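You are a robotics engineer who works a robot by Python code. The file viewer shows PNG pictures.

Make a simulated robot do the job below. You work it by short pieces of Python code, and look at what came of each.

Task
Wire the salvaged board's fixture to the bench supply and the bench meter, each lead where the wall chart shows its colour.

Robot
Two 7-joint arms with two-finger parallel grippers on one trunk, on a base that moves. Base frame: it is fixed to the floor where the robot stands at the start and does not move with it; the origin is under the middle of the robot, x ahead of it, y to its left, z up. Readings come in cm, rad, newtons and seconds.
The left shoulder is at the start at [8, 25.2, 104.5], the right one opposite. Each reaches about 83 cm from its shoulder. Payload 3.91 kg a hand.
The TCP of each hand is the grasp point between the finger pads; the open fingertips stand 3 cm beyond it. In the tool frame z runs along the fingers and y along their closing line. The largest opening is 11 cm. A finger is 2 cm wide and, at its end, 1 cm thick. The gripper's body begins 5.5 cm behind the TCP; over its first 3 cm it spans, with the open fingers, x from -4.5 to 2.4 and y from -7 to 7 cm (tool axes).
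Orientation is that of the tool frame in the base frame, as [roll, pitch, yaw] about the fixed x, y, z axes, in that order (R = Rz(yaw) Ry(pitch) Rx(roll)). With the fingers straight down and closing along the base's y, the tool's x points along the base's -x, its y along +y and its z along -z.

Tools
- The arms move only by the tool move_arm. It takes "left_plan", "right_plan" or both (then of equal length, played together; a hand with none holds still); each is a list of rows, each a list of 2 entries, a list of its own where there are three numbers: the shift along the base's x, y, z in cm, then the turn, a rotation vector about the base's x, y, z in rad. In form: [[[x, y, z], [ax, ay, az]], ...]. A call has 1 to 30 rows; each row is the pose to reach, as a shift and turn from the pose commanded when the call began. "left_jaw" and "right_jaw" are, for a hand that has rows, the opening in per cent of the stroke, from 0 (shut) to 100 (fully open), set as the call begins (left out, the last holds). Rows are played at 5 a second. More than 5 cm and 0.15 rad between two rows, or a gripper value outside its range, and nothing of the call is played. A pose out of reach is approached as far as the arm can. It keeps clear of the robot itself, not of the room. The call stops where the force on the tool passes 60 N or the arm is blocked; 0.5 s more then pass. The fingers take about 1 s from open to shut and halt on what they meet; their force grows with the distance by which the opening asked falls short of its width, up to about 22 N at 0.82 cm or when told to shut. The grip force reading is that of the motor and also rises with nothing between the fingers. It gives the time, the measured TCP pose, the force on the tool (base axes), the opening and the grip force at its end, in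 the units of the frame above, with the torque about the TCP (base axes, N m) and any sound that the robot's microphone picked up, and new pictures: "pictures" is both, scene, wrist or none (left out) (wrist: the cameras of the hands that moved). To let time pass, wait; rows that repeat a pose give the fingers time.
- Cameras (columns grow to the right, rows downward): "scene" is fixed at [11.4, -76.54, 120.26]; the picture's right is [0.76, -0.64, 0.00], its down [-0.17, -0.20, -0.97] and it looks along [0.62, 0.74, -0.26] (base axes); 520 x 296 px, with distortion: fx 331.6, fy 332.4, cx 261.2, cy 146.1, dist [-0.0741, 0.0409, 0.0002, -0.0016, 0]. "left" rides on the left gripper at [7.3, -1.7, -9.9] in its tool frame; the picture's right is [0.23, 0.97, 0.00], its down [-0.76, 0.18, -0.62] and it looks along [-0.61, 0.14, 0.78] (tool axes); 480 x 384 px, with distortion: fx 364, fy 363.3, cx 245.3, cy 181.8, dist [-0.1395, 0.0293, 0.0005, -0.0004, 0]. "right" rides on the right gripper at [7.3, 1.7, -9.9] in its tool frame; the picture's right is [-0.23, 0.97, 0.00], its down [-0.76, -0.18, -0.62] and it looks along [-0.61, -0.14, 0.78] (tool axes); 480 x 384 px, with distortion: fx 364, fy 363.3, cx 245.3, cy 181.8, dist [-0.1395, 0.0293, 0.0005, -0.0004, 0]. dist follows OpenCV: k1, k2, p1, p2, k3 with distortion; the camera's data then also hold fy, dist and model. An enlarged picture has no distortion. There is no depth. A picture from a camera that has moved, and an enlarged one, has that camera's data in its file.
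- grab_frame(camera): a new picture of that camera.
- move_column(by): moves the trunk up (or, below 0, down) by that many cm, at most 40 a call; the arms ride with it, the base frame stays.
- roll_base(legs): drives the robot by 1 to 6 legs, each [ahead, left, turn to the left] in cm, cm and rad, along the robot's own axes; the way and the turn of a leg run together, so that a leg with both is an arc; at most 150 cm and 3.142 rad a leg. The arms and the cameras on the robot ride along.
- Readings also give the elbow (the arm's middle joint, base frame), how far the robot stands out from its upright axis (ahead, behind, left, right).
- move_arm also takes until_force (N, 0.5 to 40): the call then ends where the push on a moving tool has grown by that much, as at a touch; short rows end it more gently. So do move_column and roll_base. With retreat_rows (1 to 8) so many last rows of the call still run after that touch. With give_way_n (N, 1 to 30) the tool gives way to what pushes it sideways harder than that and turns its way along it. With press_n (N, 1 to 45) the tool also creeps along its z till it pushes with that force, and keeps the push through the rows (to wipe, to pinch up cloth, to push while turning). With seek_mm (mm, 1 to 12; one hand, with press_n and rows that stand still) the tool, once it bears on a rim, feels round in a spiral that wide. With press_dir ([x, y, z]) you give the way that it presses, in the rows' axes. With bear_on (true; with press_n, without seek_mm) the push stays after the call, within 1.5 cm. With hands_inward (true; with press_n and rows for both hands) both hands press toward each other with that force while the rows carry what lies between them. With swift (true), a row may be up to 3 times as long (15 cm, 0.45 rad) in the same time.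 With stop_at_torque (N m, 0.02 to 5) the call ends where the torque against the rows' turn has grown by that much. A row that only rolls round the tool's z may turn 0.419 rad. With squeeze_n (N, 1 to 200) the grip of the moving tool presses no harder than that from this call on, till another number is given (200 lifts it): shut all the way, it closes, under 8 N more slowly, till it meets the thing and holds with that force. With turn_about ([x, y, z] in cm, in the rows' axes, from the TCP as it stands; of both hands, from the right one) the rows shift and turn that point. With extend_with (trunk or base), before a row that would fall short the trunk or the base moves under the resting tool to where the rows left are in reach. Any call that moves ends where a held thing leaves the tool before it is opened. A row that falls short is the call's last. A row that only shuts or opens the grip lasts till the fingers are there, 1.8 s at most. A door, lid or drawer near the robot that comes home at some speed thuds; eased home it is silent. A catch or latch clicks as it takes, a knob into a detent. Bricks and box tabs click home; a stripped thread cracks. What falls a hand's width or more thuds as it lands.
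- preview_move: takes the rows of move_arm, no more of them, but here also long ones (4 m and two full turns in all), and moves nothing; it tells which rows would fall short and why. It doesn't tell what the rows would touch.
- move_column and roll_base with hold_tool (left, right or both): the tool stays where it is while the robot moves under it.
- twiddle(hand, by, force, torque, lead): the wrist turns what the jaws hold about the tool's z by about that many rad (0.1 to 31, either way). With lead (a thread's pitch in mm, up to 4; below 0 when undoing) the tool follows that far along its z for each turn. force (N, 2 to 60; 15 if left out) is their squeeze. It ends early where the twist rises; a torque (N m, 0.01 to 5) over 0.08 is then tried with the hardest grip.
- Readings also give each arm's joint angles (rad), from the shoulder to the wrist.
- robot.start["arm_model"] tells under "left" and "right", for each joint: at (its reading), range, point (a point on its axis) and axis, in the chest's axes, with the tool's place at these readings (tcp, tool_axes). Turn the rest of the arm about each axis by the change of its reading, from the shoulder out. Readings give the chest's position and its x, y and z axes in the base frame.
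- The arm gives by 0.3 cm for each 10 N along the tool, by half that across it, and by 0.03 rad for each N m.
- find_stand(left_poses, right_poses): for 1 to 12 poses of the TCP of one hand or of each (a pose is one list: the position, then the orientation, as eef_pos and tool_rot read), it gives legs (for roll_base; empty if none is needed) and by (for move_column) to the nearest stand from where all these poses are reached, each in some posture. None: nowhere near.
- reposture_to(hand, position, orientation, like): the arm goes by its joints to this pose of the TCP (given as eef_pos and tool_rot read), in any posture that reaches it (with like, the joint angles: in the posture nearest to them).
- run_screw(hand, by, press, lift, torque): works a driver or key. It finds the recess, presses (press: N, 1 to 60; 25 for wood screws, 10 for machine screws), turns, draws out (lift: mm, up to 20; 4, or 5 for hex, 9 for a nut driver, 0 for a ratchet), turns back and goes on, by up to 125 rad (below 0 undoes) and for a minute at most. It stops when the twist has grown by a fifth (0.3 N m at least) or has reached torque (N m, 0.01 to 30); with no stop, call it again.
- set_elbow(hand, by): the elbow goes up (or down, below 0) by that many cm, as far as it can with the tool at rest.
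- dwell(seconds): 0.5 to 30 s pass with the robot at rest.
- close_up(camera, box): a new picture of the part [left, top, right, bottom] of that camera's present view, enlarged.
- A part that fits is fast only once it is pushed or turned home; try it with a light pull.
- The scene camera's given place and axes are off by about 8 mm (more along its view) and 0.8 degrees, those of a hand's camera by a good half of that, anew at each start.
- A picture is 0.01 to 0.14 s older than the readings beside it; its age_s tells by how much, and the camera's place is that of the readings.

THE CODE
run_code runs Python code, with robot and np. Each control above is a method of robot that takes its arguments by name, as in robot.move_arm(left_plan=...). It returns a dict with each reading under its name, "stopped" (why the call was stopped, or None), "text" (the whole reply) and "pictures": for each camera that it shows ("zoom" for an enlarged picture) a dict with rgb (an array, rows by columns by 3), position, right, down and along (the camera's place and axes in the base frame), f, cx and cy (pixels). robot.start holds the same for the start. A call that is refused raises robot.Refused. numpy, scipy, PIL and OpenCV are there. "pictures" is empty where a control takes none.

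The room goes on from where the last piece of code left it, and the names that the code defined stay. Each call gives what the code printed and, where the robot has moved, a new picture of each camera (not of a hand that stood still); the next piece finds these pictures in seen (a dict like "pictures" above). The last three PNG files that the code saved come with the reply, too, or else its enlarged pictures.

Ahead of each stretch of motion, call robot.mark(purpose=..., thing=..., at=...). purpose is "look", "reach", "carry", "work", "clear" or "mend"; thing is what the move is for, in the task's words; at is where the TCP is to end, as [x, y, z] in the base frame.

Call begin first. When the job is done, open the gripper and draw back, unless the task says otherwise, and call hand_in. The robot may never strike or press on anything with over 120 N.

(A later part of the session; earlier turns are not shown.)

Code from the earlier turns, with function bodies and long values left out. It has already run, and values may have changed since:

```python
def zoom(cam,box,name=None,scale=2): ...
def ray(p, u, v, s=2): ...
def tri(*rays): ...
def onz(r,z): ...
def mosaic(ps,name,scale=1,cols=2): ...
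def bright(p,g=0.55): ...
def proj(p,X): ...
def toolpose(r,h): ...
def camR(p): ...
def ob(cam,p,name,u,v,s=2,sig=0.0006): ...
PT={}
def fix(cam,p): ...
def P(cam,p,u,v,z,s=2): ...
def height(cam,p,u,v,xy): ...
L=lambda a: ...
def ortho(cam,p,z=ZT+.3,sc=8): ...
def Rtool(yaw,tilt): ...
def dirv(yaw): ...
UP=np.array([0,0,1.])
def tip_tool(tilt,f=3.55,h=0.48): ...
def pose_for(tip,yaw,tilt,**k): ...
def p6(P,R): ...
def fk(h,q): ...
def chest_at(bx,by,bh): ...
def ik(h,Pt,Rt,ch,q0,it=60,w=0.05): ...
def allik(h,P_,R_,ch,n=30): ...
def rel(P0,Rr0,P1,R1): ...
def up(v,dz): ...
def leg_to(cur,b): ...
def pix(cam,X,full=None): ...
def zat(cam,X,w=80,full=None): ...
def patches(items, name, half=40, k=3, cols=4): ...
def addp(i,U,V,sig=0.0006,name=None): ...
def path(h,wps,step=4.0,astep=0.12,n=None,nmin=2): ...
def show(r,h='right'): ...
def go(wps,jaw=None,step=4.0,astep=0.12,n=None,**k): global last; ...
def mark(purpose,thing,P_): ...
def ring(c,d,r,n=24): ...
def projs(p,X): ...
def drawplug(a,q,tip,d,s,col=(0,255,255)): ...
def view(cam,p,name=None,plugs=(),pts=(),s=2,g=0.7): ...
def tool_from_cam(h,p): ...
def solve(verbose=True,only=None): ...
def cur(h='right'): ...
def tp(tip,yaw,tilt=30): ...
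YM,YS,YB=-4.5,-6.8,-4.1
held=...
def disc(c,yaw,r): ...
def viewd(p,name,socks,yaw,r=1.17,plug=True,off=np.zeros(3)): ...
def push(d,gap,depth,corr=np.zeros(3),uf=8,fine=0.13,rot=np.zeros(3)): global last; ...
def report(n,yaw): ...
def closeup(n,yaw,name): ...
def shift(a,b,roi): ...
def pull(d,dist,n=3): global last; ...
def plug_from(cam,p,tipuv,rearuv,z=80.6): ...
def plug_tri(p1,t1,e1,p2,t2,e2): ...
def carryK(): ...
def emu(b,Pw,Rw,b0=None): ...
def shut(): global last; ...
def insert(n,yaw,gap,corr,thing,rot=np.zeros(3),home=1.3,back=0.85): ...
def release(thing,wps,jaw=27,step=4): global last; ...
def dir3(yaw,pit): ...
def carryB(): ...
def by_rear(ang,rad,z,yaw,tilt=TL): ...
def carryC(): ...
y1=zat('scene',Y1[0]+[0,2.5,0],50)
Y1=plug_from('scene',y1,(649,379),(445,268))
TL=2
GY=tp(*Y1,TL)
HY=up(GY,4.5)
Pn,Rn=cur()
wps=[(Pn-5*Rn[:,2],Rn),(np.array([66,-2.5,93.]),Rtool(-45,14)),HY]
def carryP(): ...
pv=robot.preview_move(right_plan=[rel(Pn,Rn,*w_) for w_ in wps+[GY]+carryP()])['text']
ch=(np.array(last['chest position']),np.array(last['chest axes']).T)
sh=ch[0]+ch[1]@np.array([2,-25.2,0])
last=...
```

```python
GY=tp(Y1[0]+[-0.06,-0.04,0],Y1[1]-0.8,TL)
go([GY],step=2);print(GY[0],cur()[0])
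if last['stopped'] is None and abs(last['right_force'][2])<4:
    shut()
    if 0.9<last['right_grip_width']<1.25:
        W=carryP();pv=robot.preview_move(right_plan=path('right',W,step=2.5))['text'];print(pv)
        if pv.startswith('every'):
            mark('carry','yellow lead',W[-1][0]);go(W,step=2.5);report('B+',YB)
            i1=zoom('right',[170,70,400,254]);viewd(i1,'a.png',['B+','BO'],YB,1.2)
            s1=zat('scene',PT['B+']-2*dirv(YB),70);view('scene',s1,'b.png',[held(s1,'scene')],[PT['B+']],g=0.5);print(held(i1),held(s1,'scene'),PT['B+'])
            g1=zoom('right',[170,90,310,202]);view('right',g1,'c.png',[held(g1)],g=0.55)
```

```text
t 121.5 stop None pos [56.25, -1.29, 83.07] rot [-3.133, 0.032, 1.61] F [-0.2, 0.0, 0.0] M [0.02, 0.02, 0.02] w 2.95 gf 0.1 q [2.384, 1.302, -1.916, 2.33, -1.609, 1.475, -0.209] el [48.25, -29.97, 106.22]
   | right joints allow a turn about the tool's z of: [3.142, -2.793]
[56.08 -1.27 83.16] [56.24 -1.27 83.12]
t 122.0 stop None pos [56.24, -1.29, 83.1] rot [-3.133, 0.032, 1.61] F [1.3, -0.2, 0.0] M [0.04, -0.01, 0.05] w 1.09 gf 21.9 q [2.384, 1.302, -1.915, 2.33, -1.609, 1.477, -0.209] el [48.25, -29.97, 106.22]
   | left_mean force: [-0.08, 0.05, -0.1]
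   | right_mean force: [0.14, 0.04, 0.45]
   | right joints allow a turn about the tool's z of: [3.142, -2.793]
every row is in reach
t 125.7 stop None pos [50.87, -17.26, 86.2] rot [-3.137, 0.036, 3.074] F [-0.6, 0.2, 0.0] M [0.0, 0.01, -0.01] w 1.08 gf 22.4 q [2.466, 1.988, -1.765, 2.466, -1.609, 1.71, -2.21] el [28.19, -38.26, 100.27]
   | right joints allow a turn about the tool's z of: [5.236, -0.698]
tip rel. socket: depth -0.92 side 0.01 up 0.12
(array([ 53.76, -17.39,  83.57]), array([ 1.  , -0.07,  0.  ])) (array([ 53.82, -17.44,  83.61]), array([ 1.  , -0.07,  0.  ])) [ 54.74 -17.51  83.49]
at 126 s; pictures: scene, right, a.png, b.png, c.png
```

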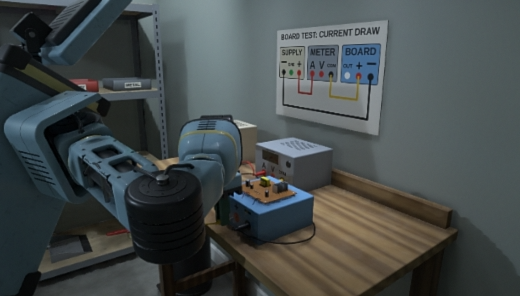

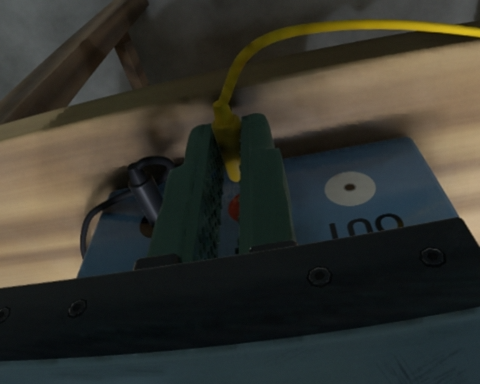

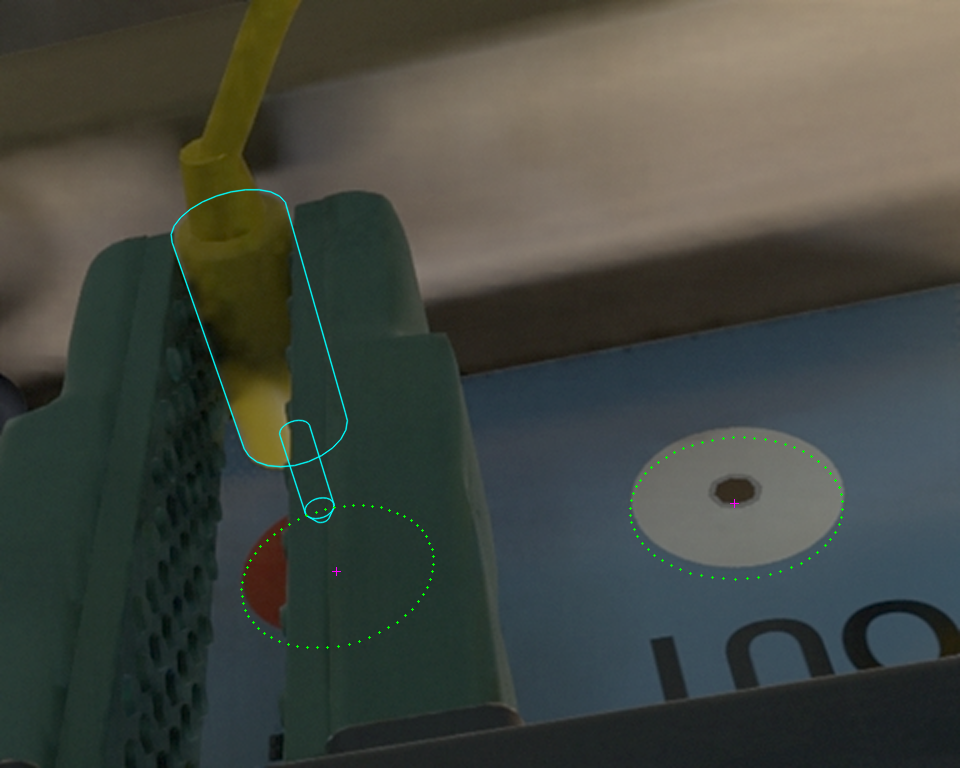

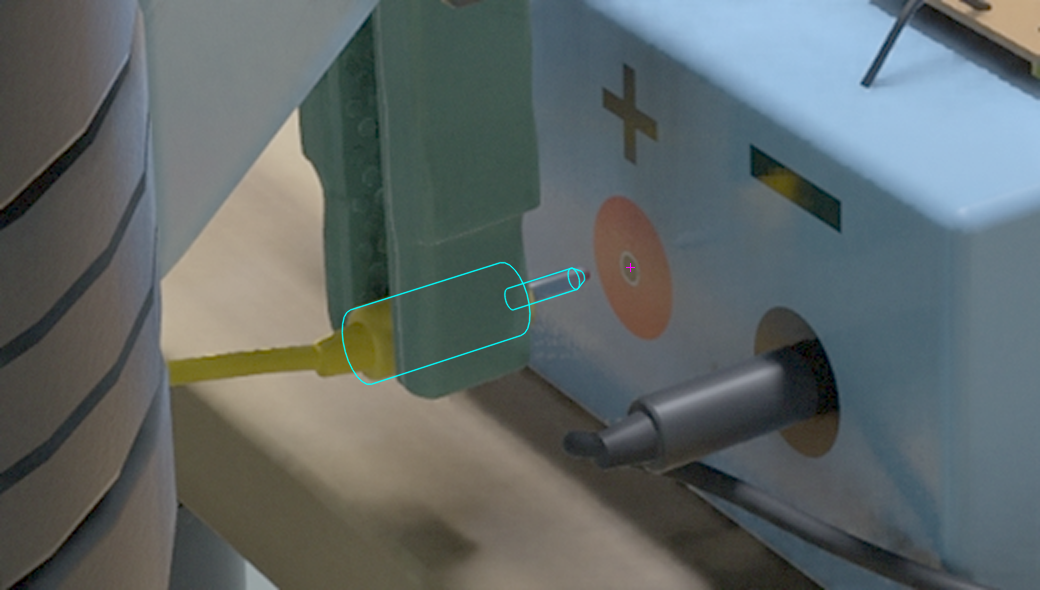

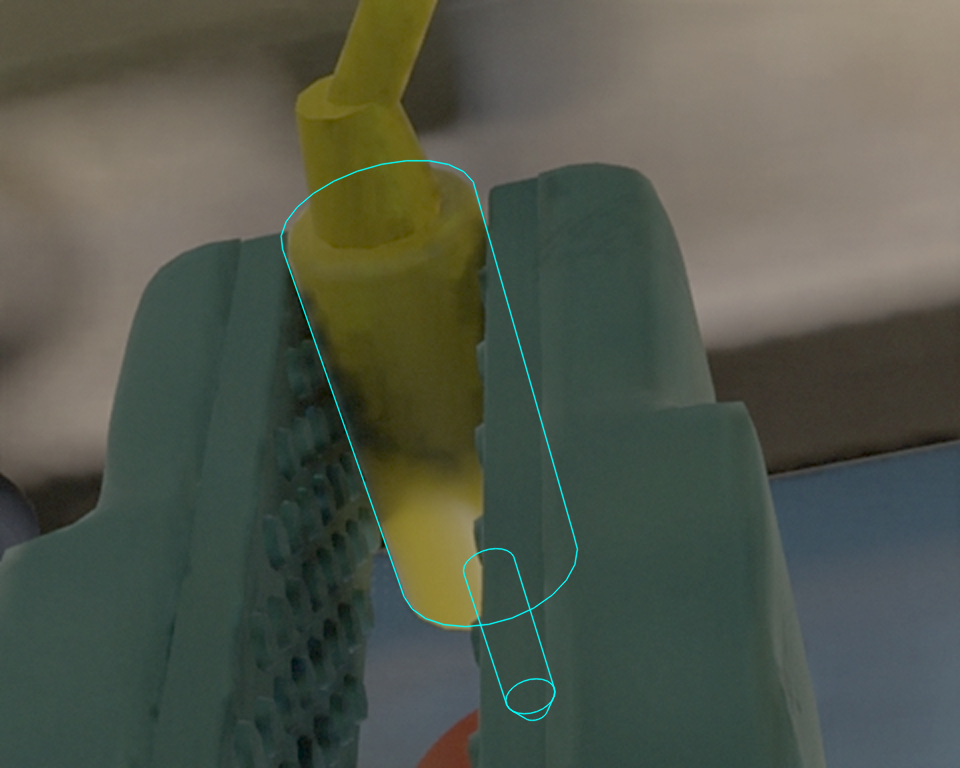

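```python
print(insert('B+',YB,0.86,-0.02*dirv(YB+90)-0.11*UP,'yellow lead into board +'))
s1=zat('scene',PT['B+']-2*dirv(YB),90);view('scene',s1,'b.png',[held(s1,'scene')],[PT['sc1']],g=0.5);
```

```text
t 127.6 stop None pos [52.37, -17.29, 86.07] rot [-3.138, 0.033, 3.073] F [-2.6, 1.0, 0.6] M [-0.04, 0.04, 0.01] w 1.08 gf 22.3 q [2.454, 1.946, -1.772, 2.414, -1.611, 1.691, -2.22] el [30.02, -38.27, 100.92]
   | right joints allow a turn about the tool's z of: [5.236, -0.698]
tip rel. socket: depth 0.56 side 0.06 up 0.02
t 129.6 stop None pos [53.04, -17.4, 85.97] rot [-3.136, 0.02, 3.073] F [-18.8, 1.4, 3.1] M [0.02, 0.37, -0.03] w 1.08 gf 22.0 q [2.445, 1.916, -1.772, 2.375, -1.602, 1.686, -2.227] el [30.43, -38.25, 101.42]
   | right joints allow a turn about the tool's z of: [5.236, -0.698]
   | heard: snap
tip rel. socket: depth 1.25 side 0.02 up -0.11
t 130.6 stop None pos [53.05, -17.51, 85.91] rot [3.14, 0.046, 3.07] F [8.5, -0.1, -0.8] M [0.0, -0.19, 0.02] w 1.08 gf 22.2 q [2.44, 1.943, -1.761, 2.403, -1.618, 1.67, -2.224] el [29.7, -38.24, 101.15]
   | right joints allow a turn about the tool's z of: [5.236, -0.698]
axial force 8.485396399346293
tip rel. socket: depth 1.33 side -0.03 up -0.07
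True
at 131 s; pictures: scene, right, b.png
```

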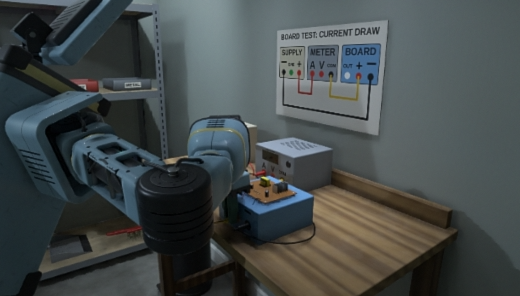

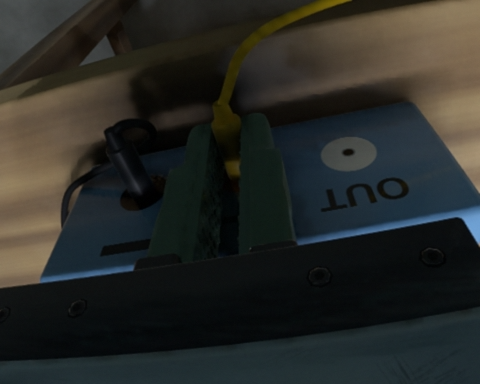

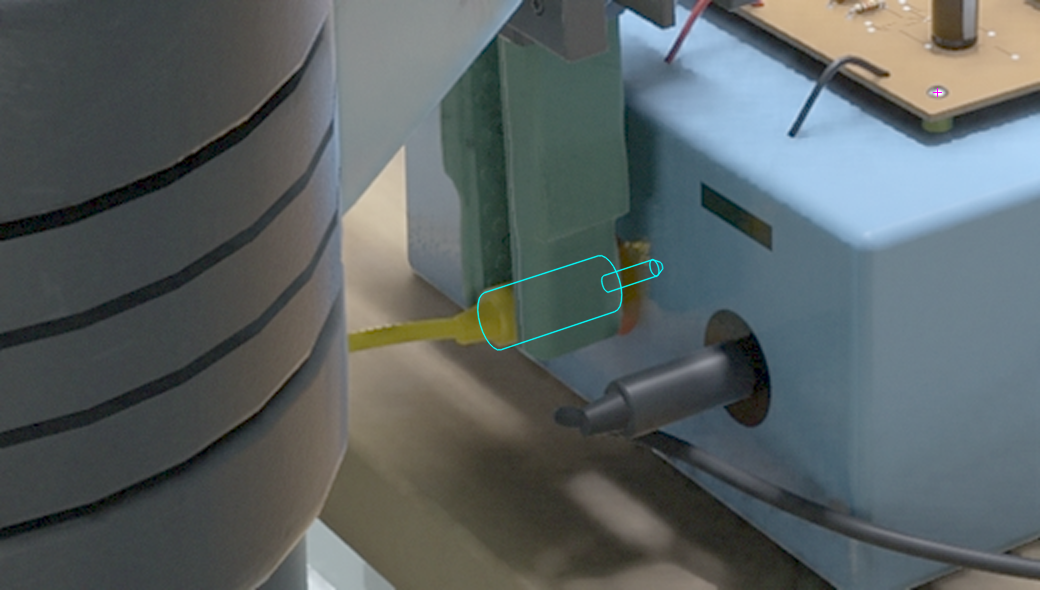

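```python
Pn,Rn=cur()
w1=(Pn+[-0.8,0,6],Rn);w2=(np.array([50,-10,108.]),Rtool(8,-8))
pv=robot.preview_move(right_plan=[rel(Pn,Rn,*w_) for w_ in (w1,w2)])['text'];print(pv)
if pv.startswith('every'):
    mark('clear','yellow lead in board +',w2[0])
    last=robot.move_arm(right_plan=[[[0,0,0],[0,0,0]]],right_jaw=22);show(last)
    go([w1],step=3);go([w2],jaw=100,step=4)
    seated=[(PT[n]+1.35*dirv(y),dirv(y)) for n,y in [('S-',YS),('S+',YS),('MA',YM),('MC',YM),('B+',YB),('B-',YB)]]
    ims=[view('scene',zat('scene',X,w_),None,seated,s=1,g=0.6) for X,w_ in [(PT['SG']-[2,0,0],50),(PT['MA']-[2,0,0],50),((PT['B+']+PT['B-'])/2-[1,0,0],70)]]+[view('scene',zoom('scene',[150,110,380,260]),None,s=1)]
    mosaic(ims,'a.png')
    F=robot.grab_frame(camera='right')['pictures']['right']
    view('right',zat('right',PT['MV']-[2,0,0],190,F),'b.png',seated[2:4])
    view('scene',zoom('scene',[150,110,380,260]),'c.png')
```

```text
every row is in reach
t 131.6 stop None pos [52.85, -17.42, 86.0] rot [3.14, 0.046, 3.07] F [-0.1, -0.2, -0.6] M [0.02, 0.02, 0.01] w 2.48 gf 0.1 q [2.438, 1.944, -1.761, 2.405, -1.62, 1.669, -2.225] el [29.69, -38.13, 101.09]
   | left_mean force: [-0.06, 0.04, 0.13]
   | right_mean force: [0.44, 0.36, -0.08]
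   | right joints allow a turn about the tool's z of: [5.236, -0.698]
t 132.9 stop None pos [52.12, -17.5, 92.22] rot [3.141, 0.035, 3.068] F [0.2, -0.7, -0.3] M [0.01, 0.02, 0.0] w 2.48 gf 0.1 q [2.478, 1.911, -1.56, 2.395, -1.436, 1.845, -2.19] el [30.5, -38.31, 102.01]
   | right joints allow a turn about the tool's z of: [5.236, -0.698]
t 135.8 stop None pos [50.12, -9.87, 107.77] rot [3.141, -0.143, -2.999] F [0.4, 0.3, -0.3] M [0.03, -0.03, -0.01] w 11.02 gf 0.0 q [0.916, 2.026, 0.201, 2.175, -0.778, 1.831, -2.248] el [35.09, -33.58, 119.72]
   | right joints allow a turn about the tool's z of: [5.585, -0.873]
at 136 s; pictures: scene, right, a.png, b.png, c.png
```

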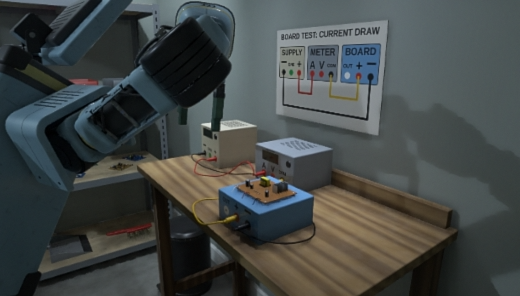

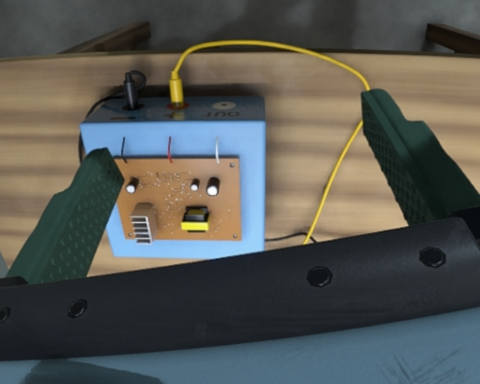

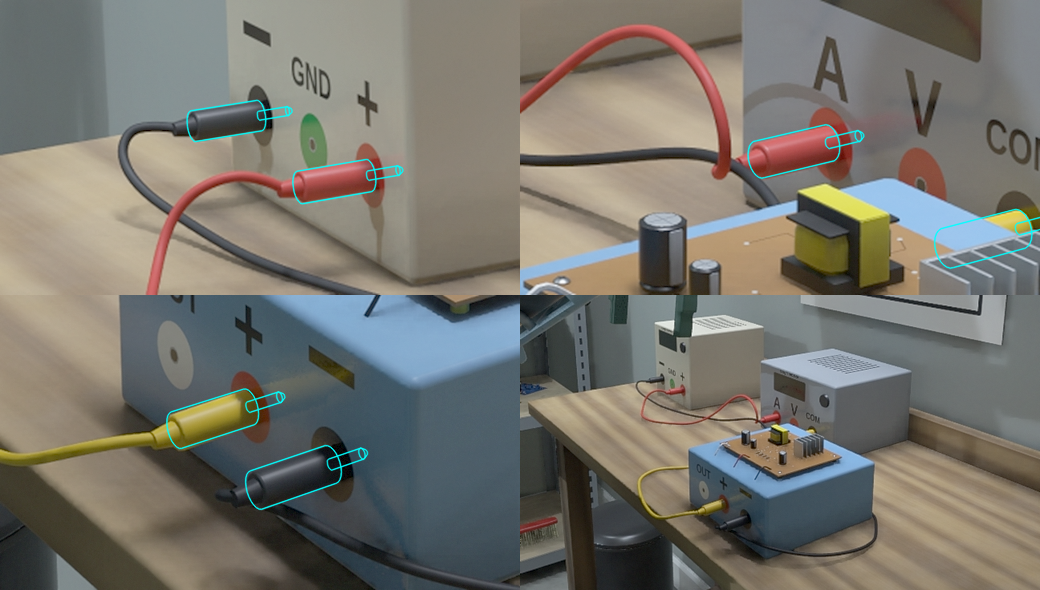

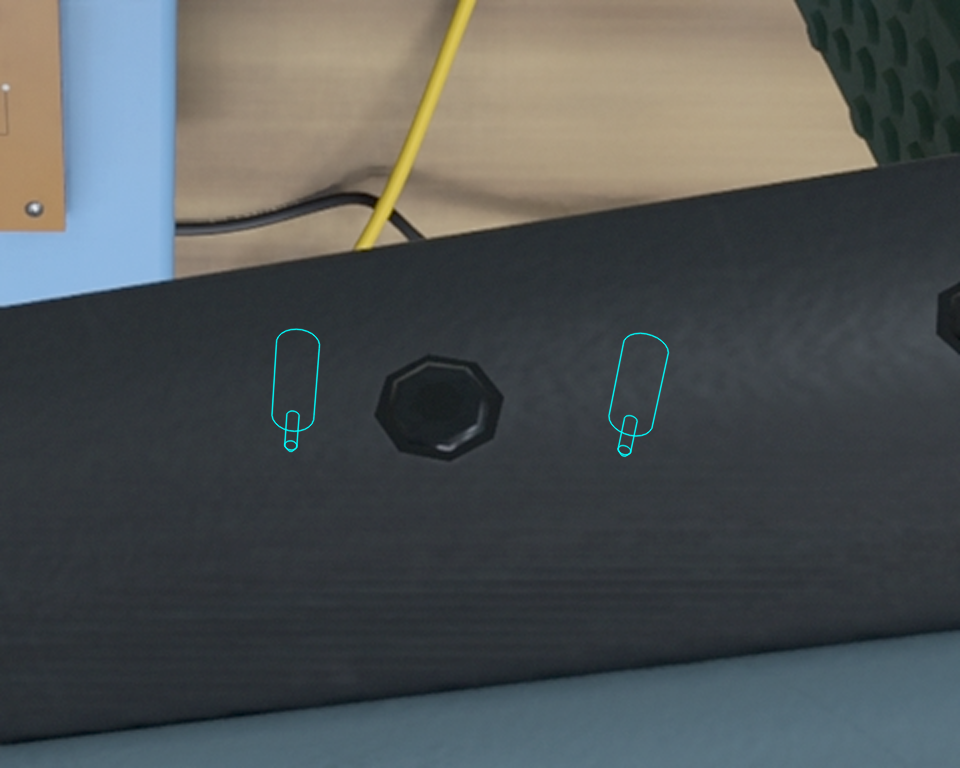

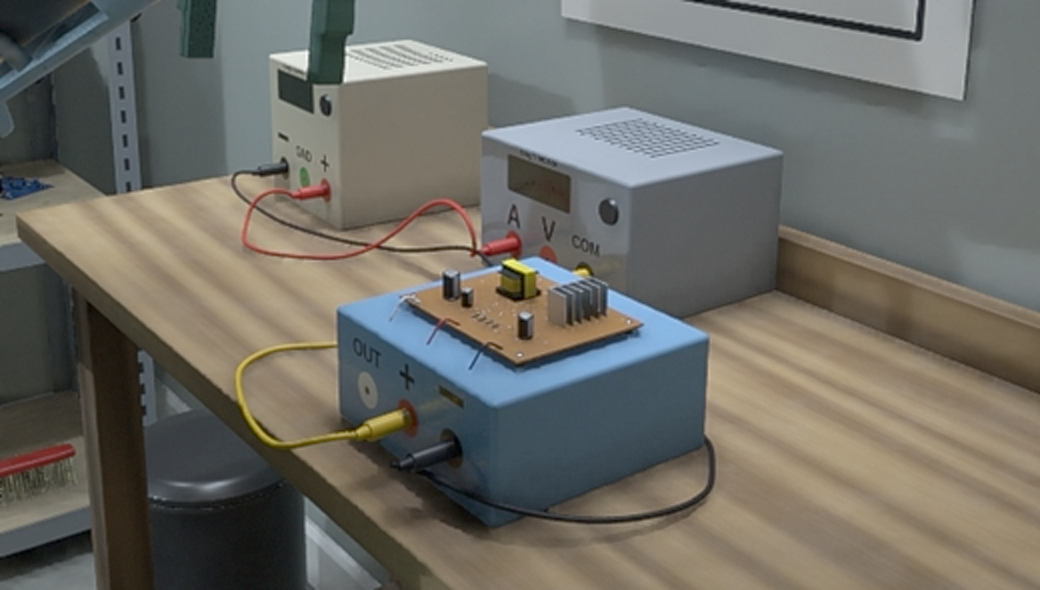

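Request:
hand_in()

```text
Handed in.
```

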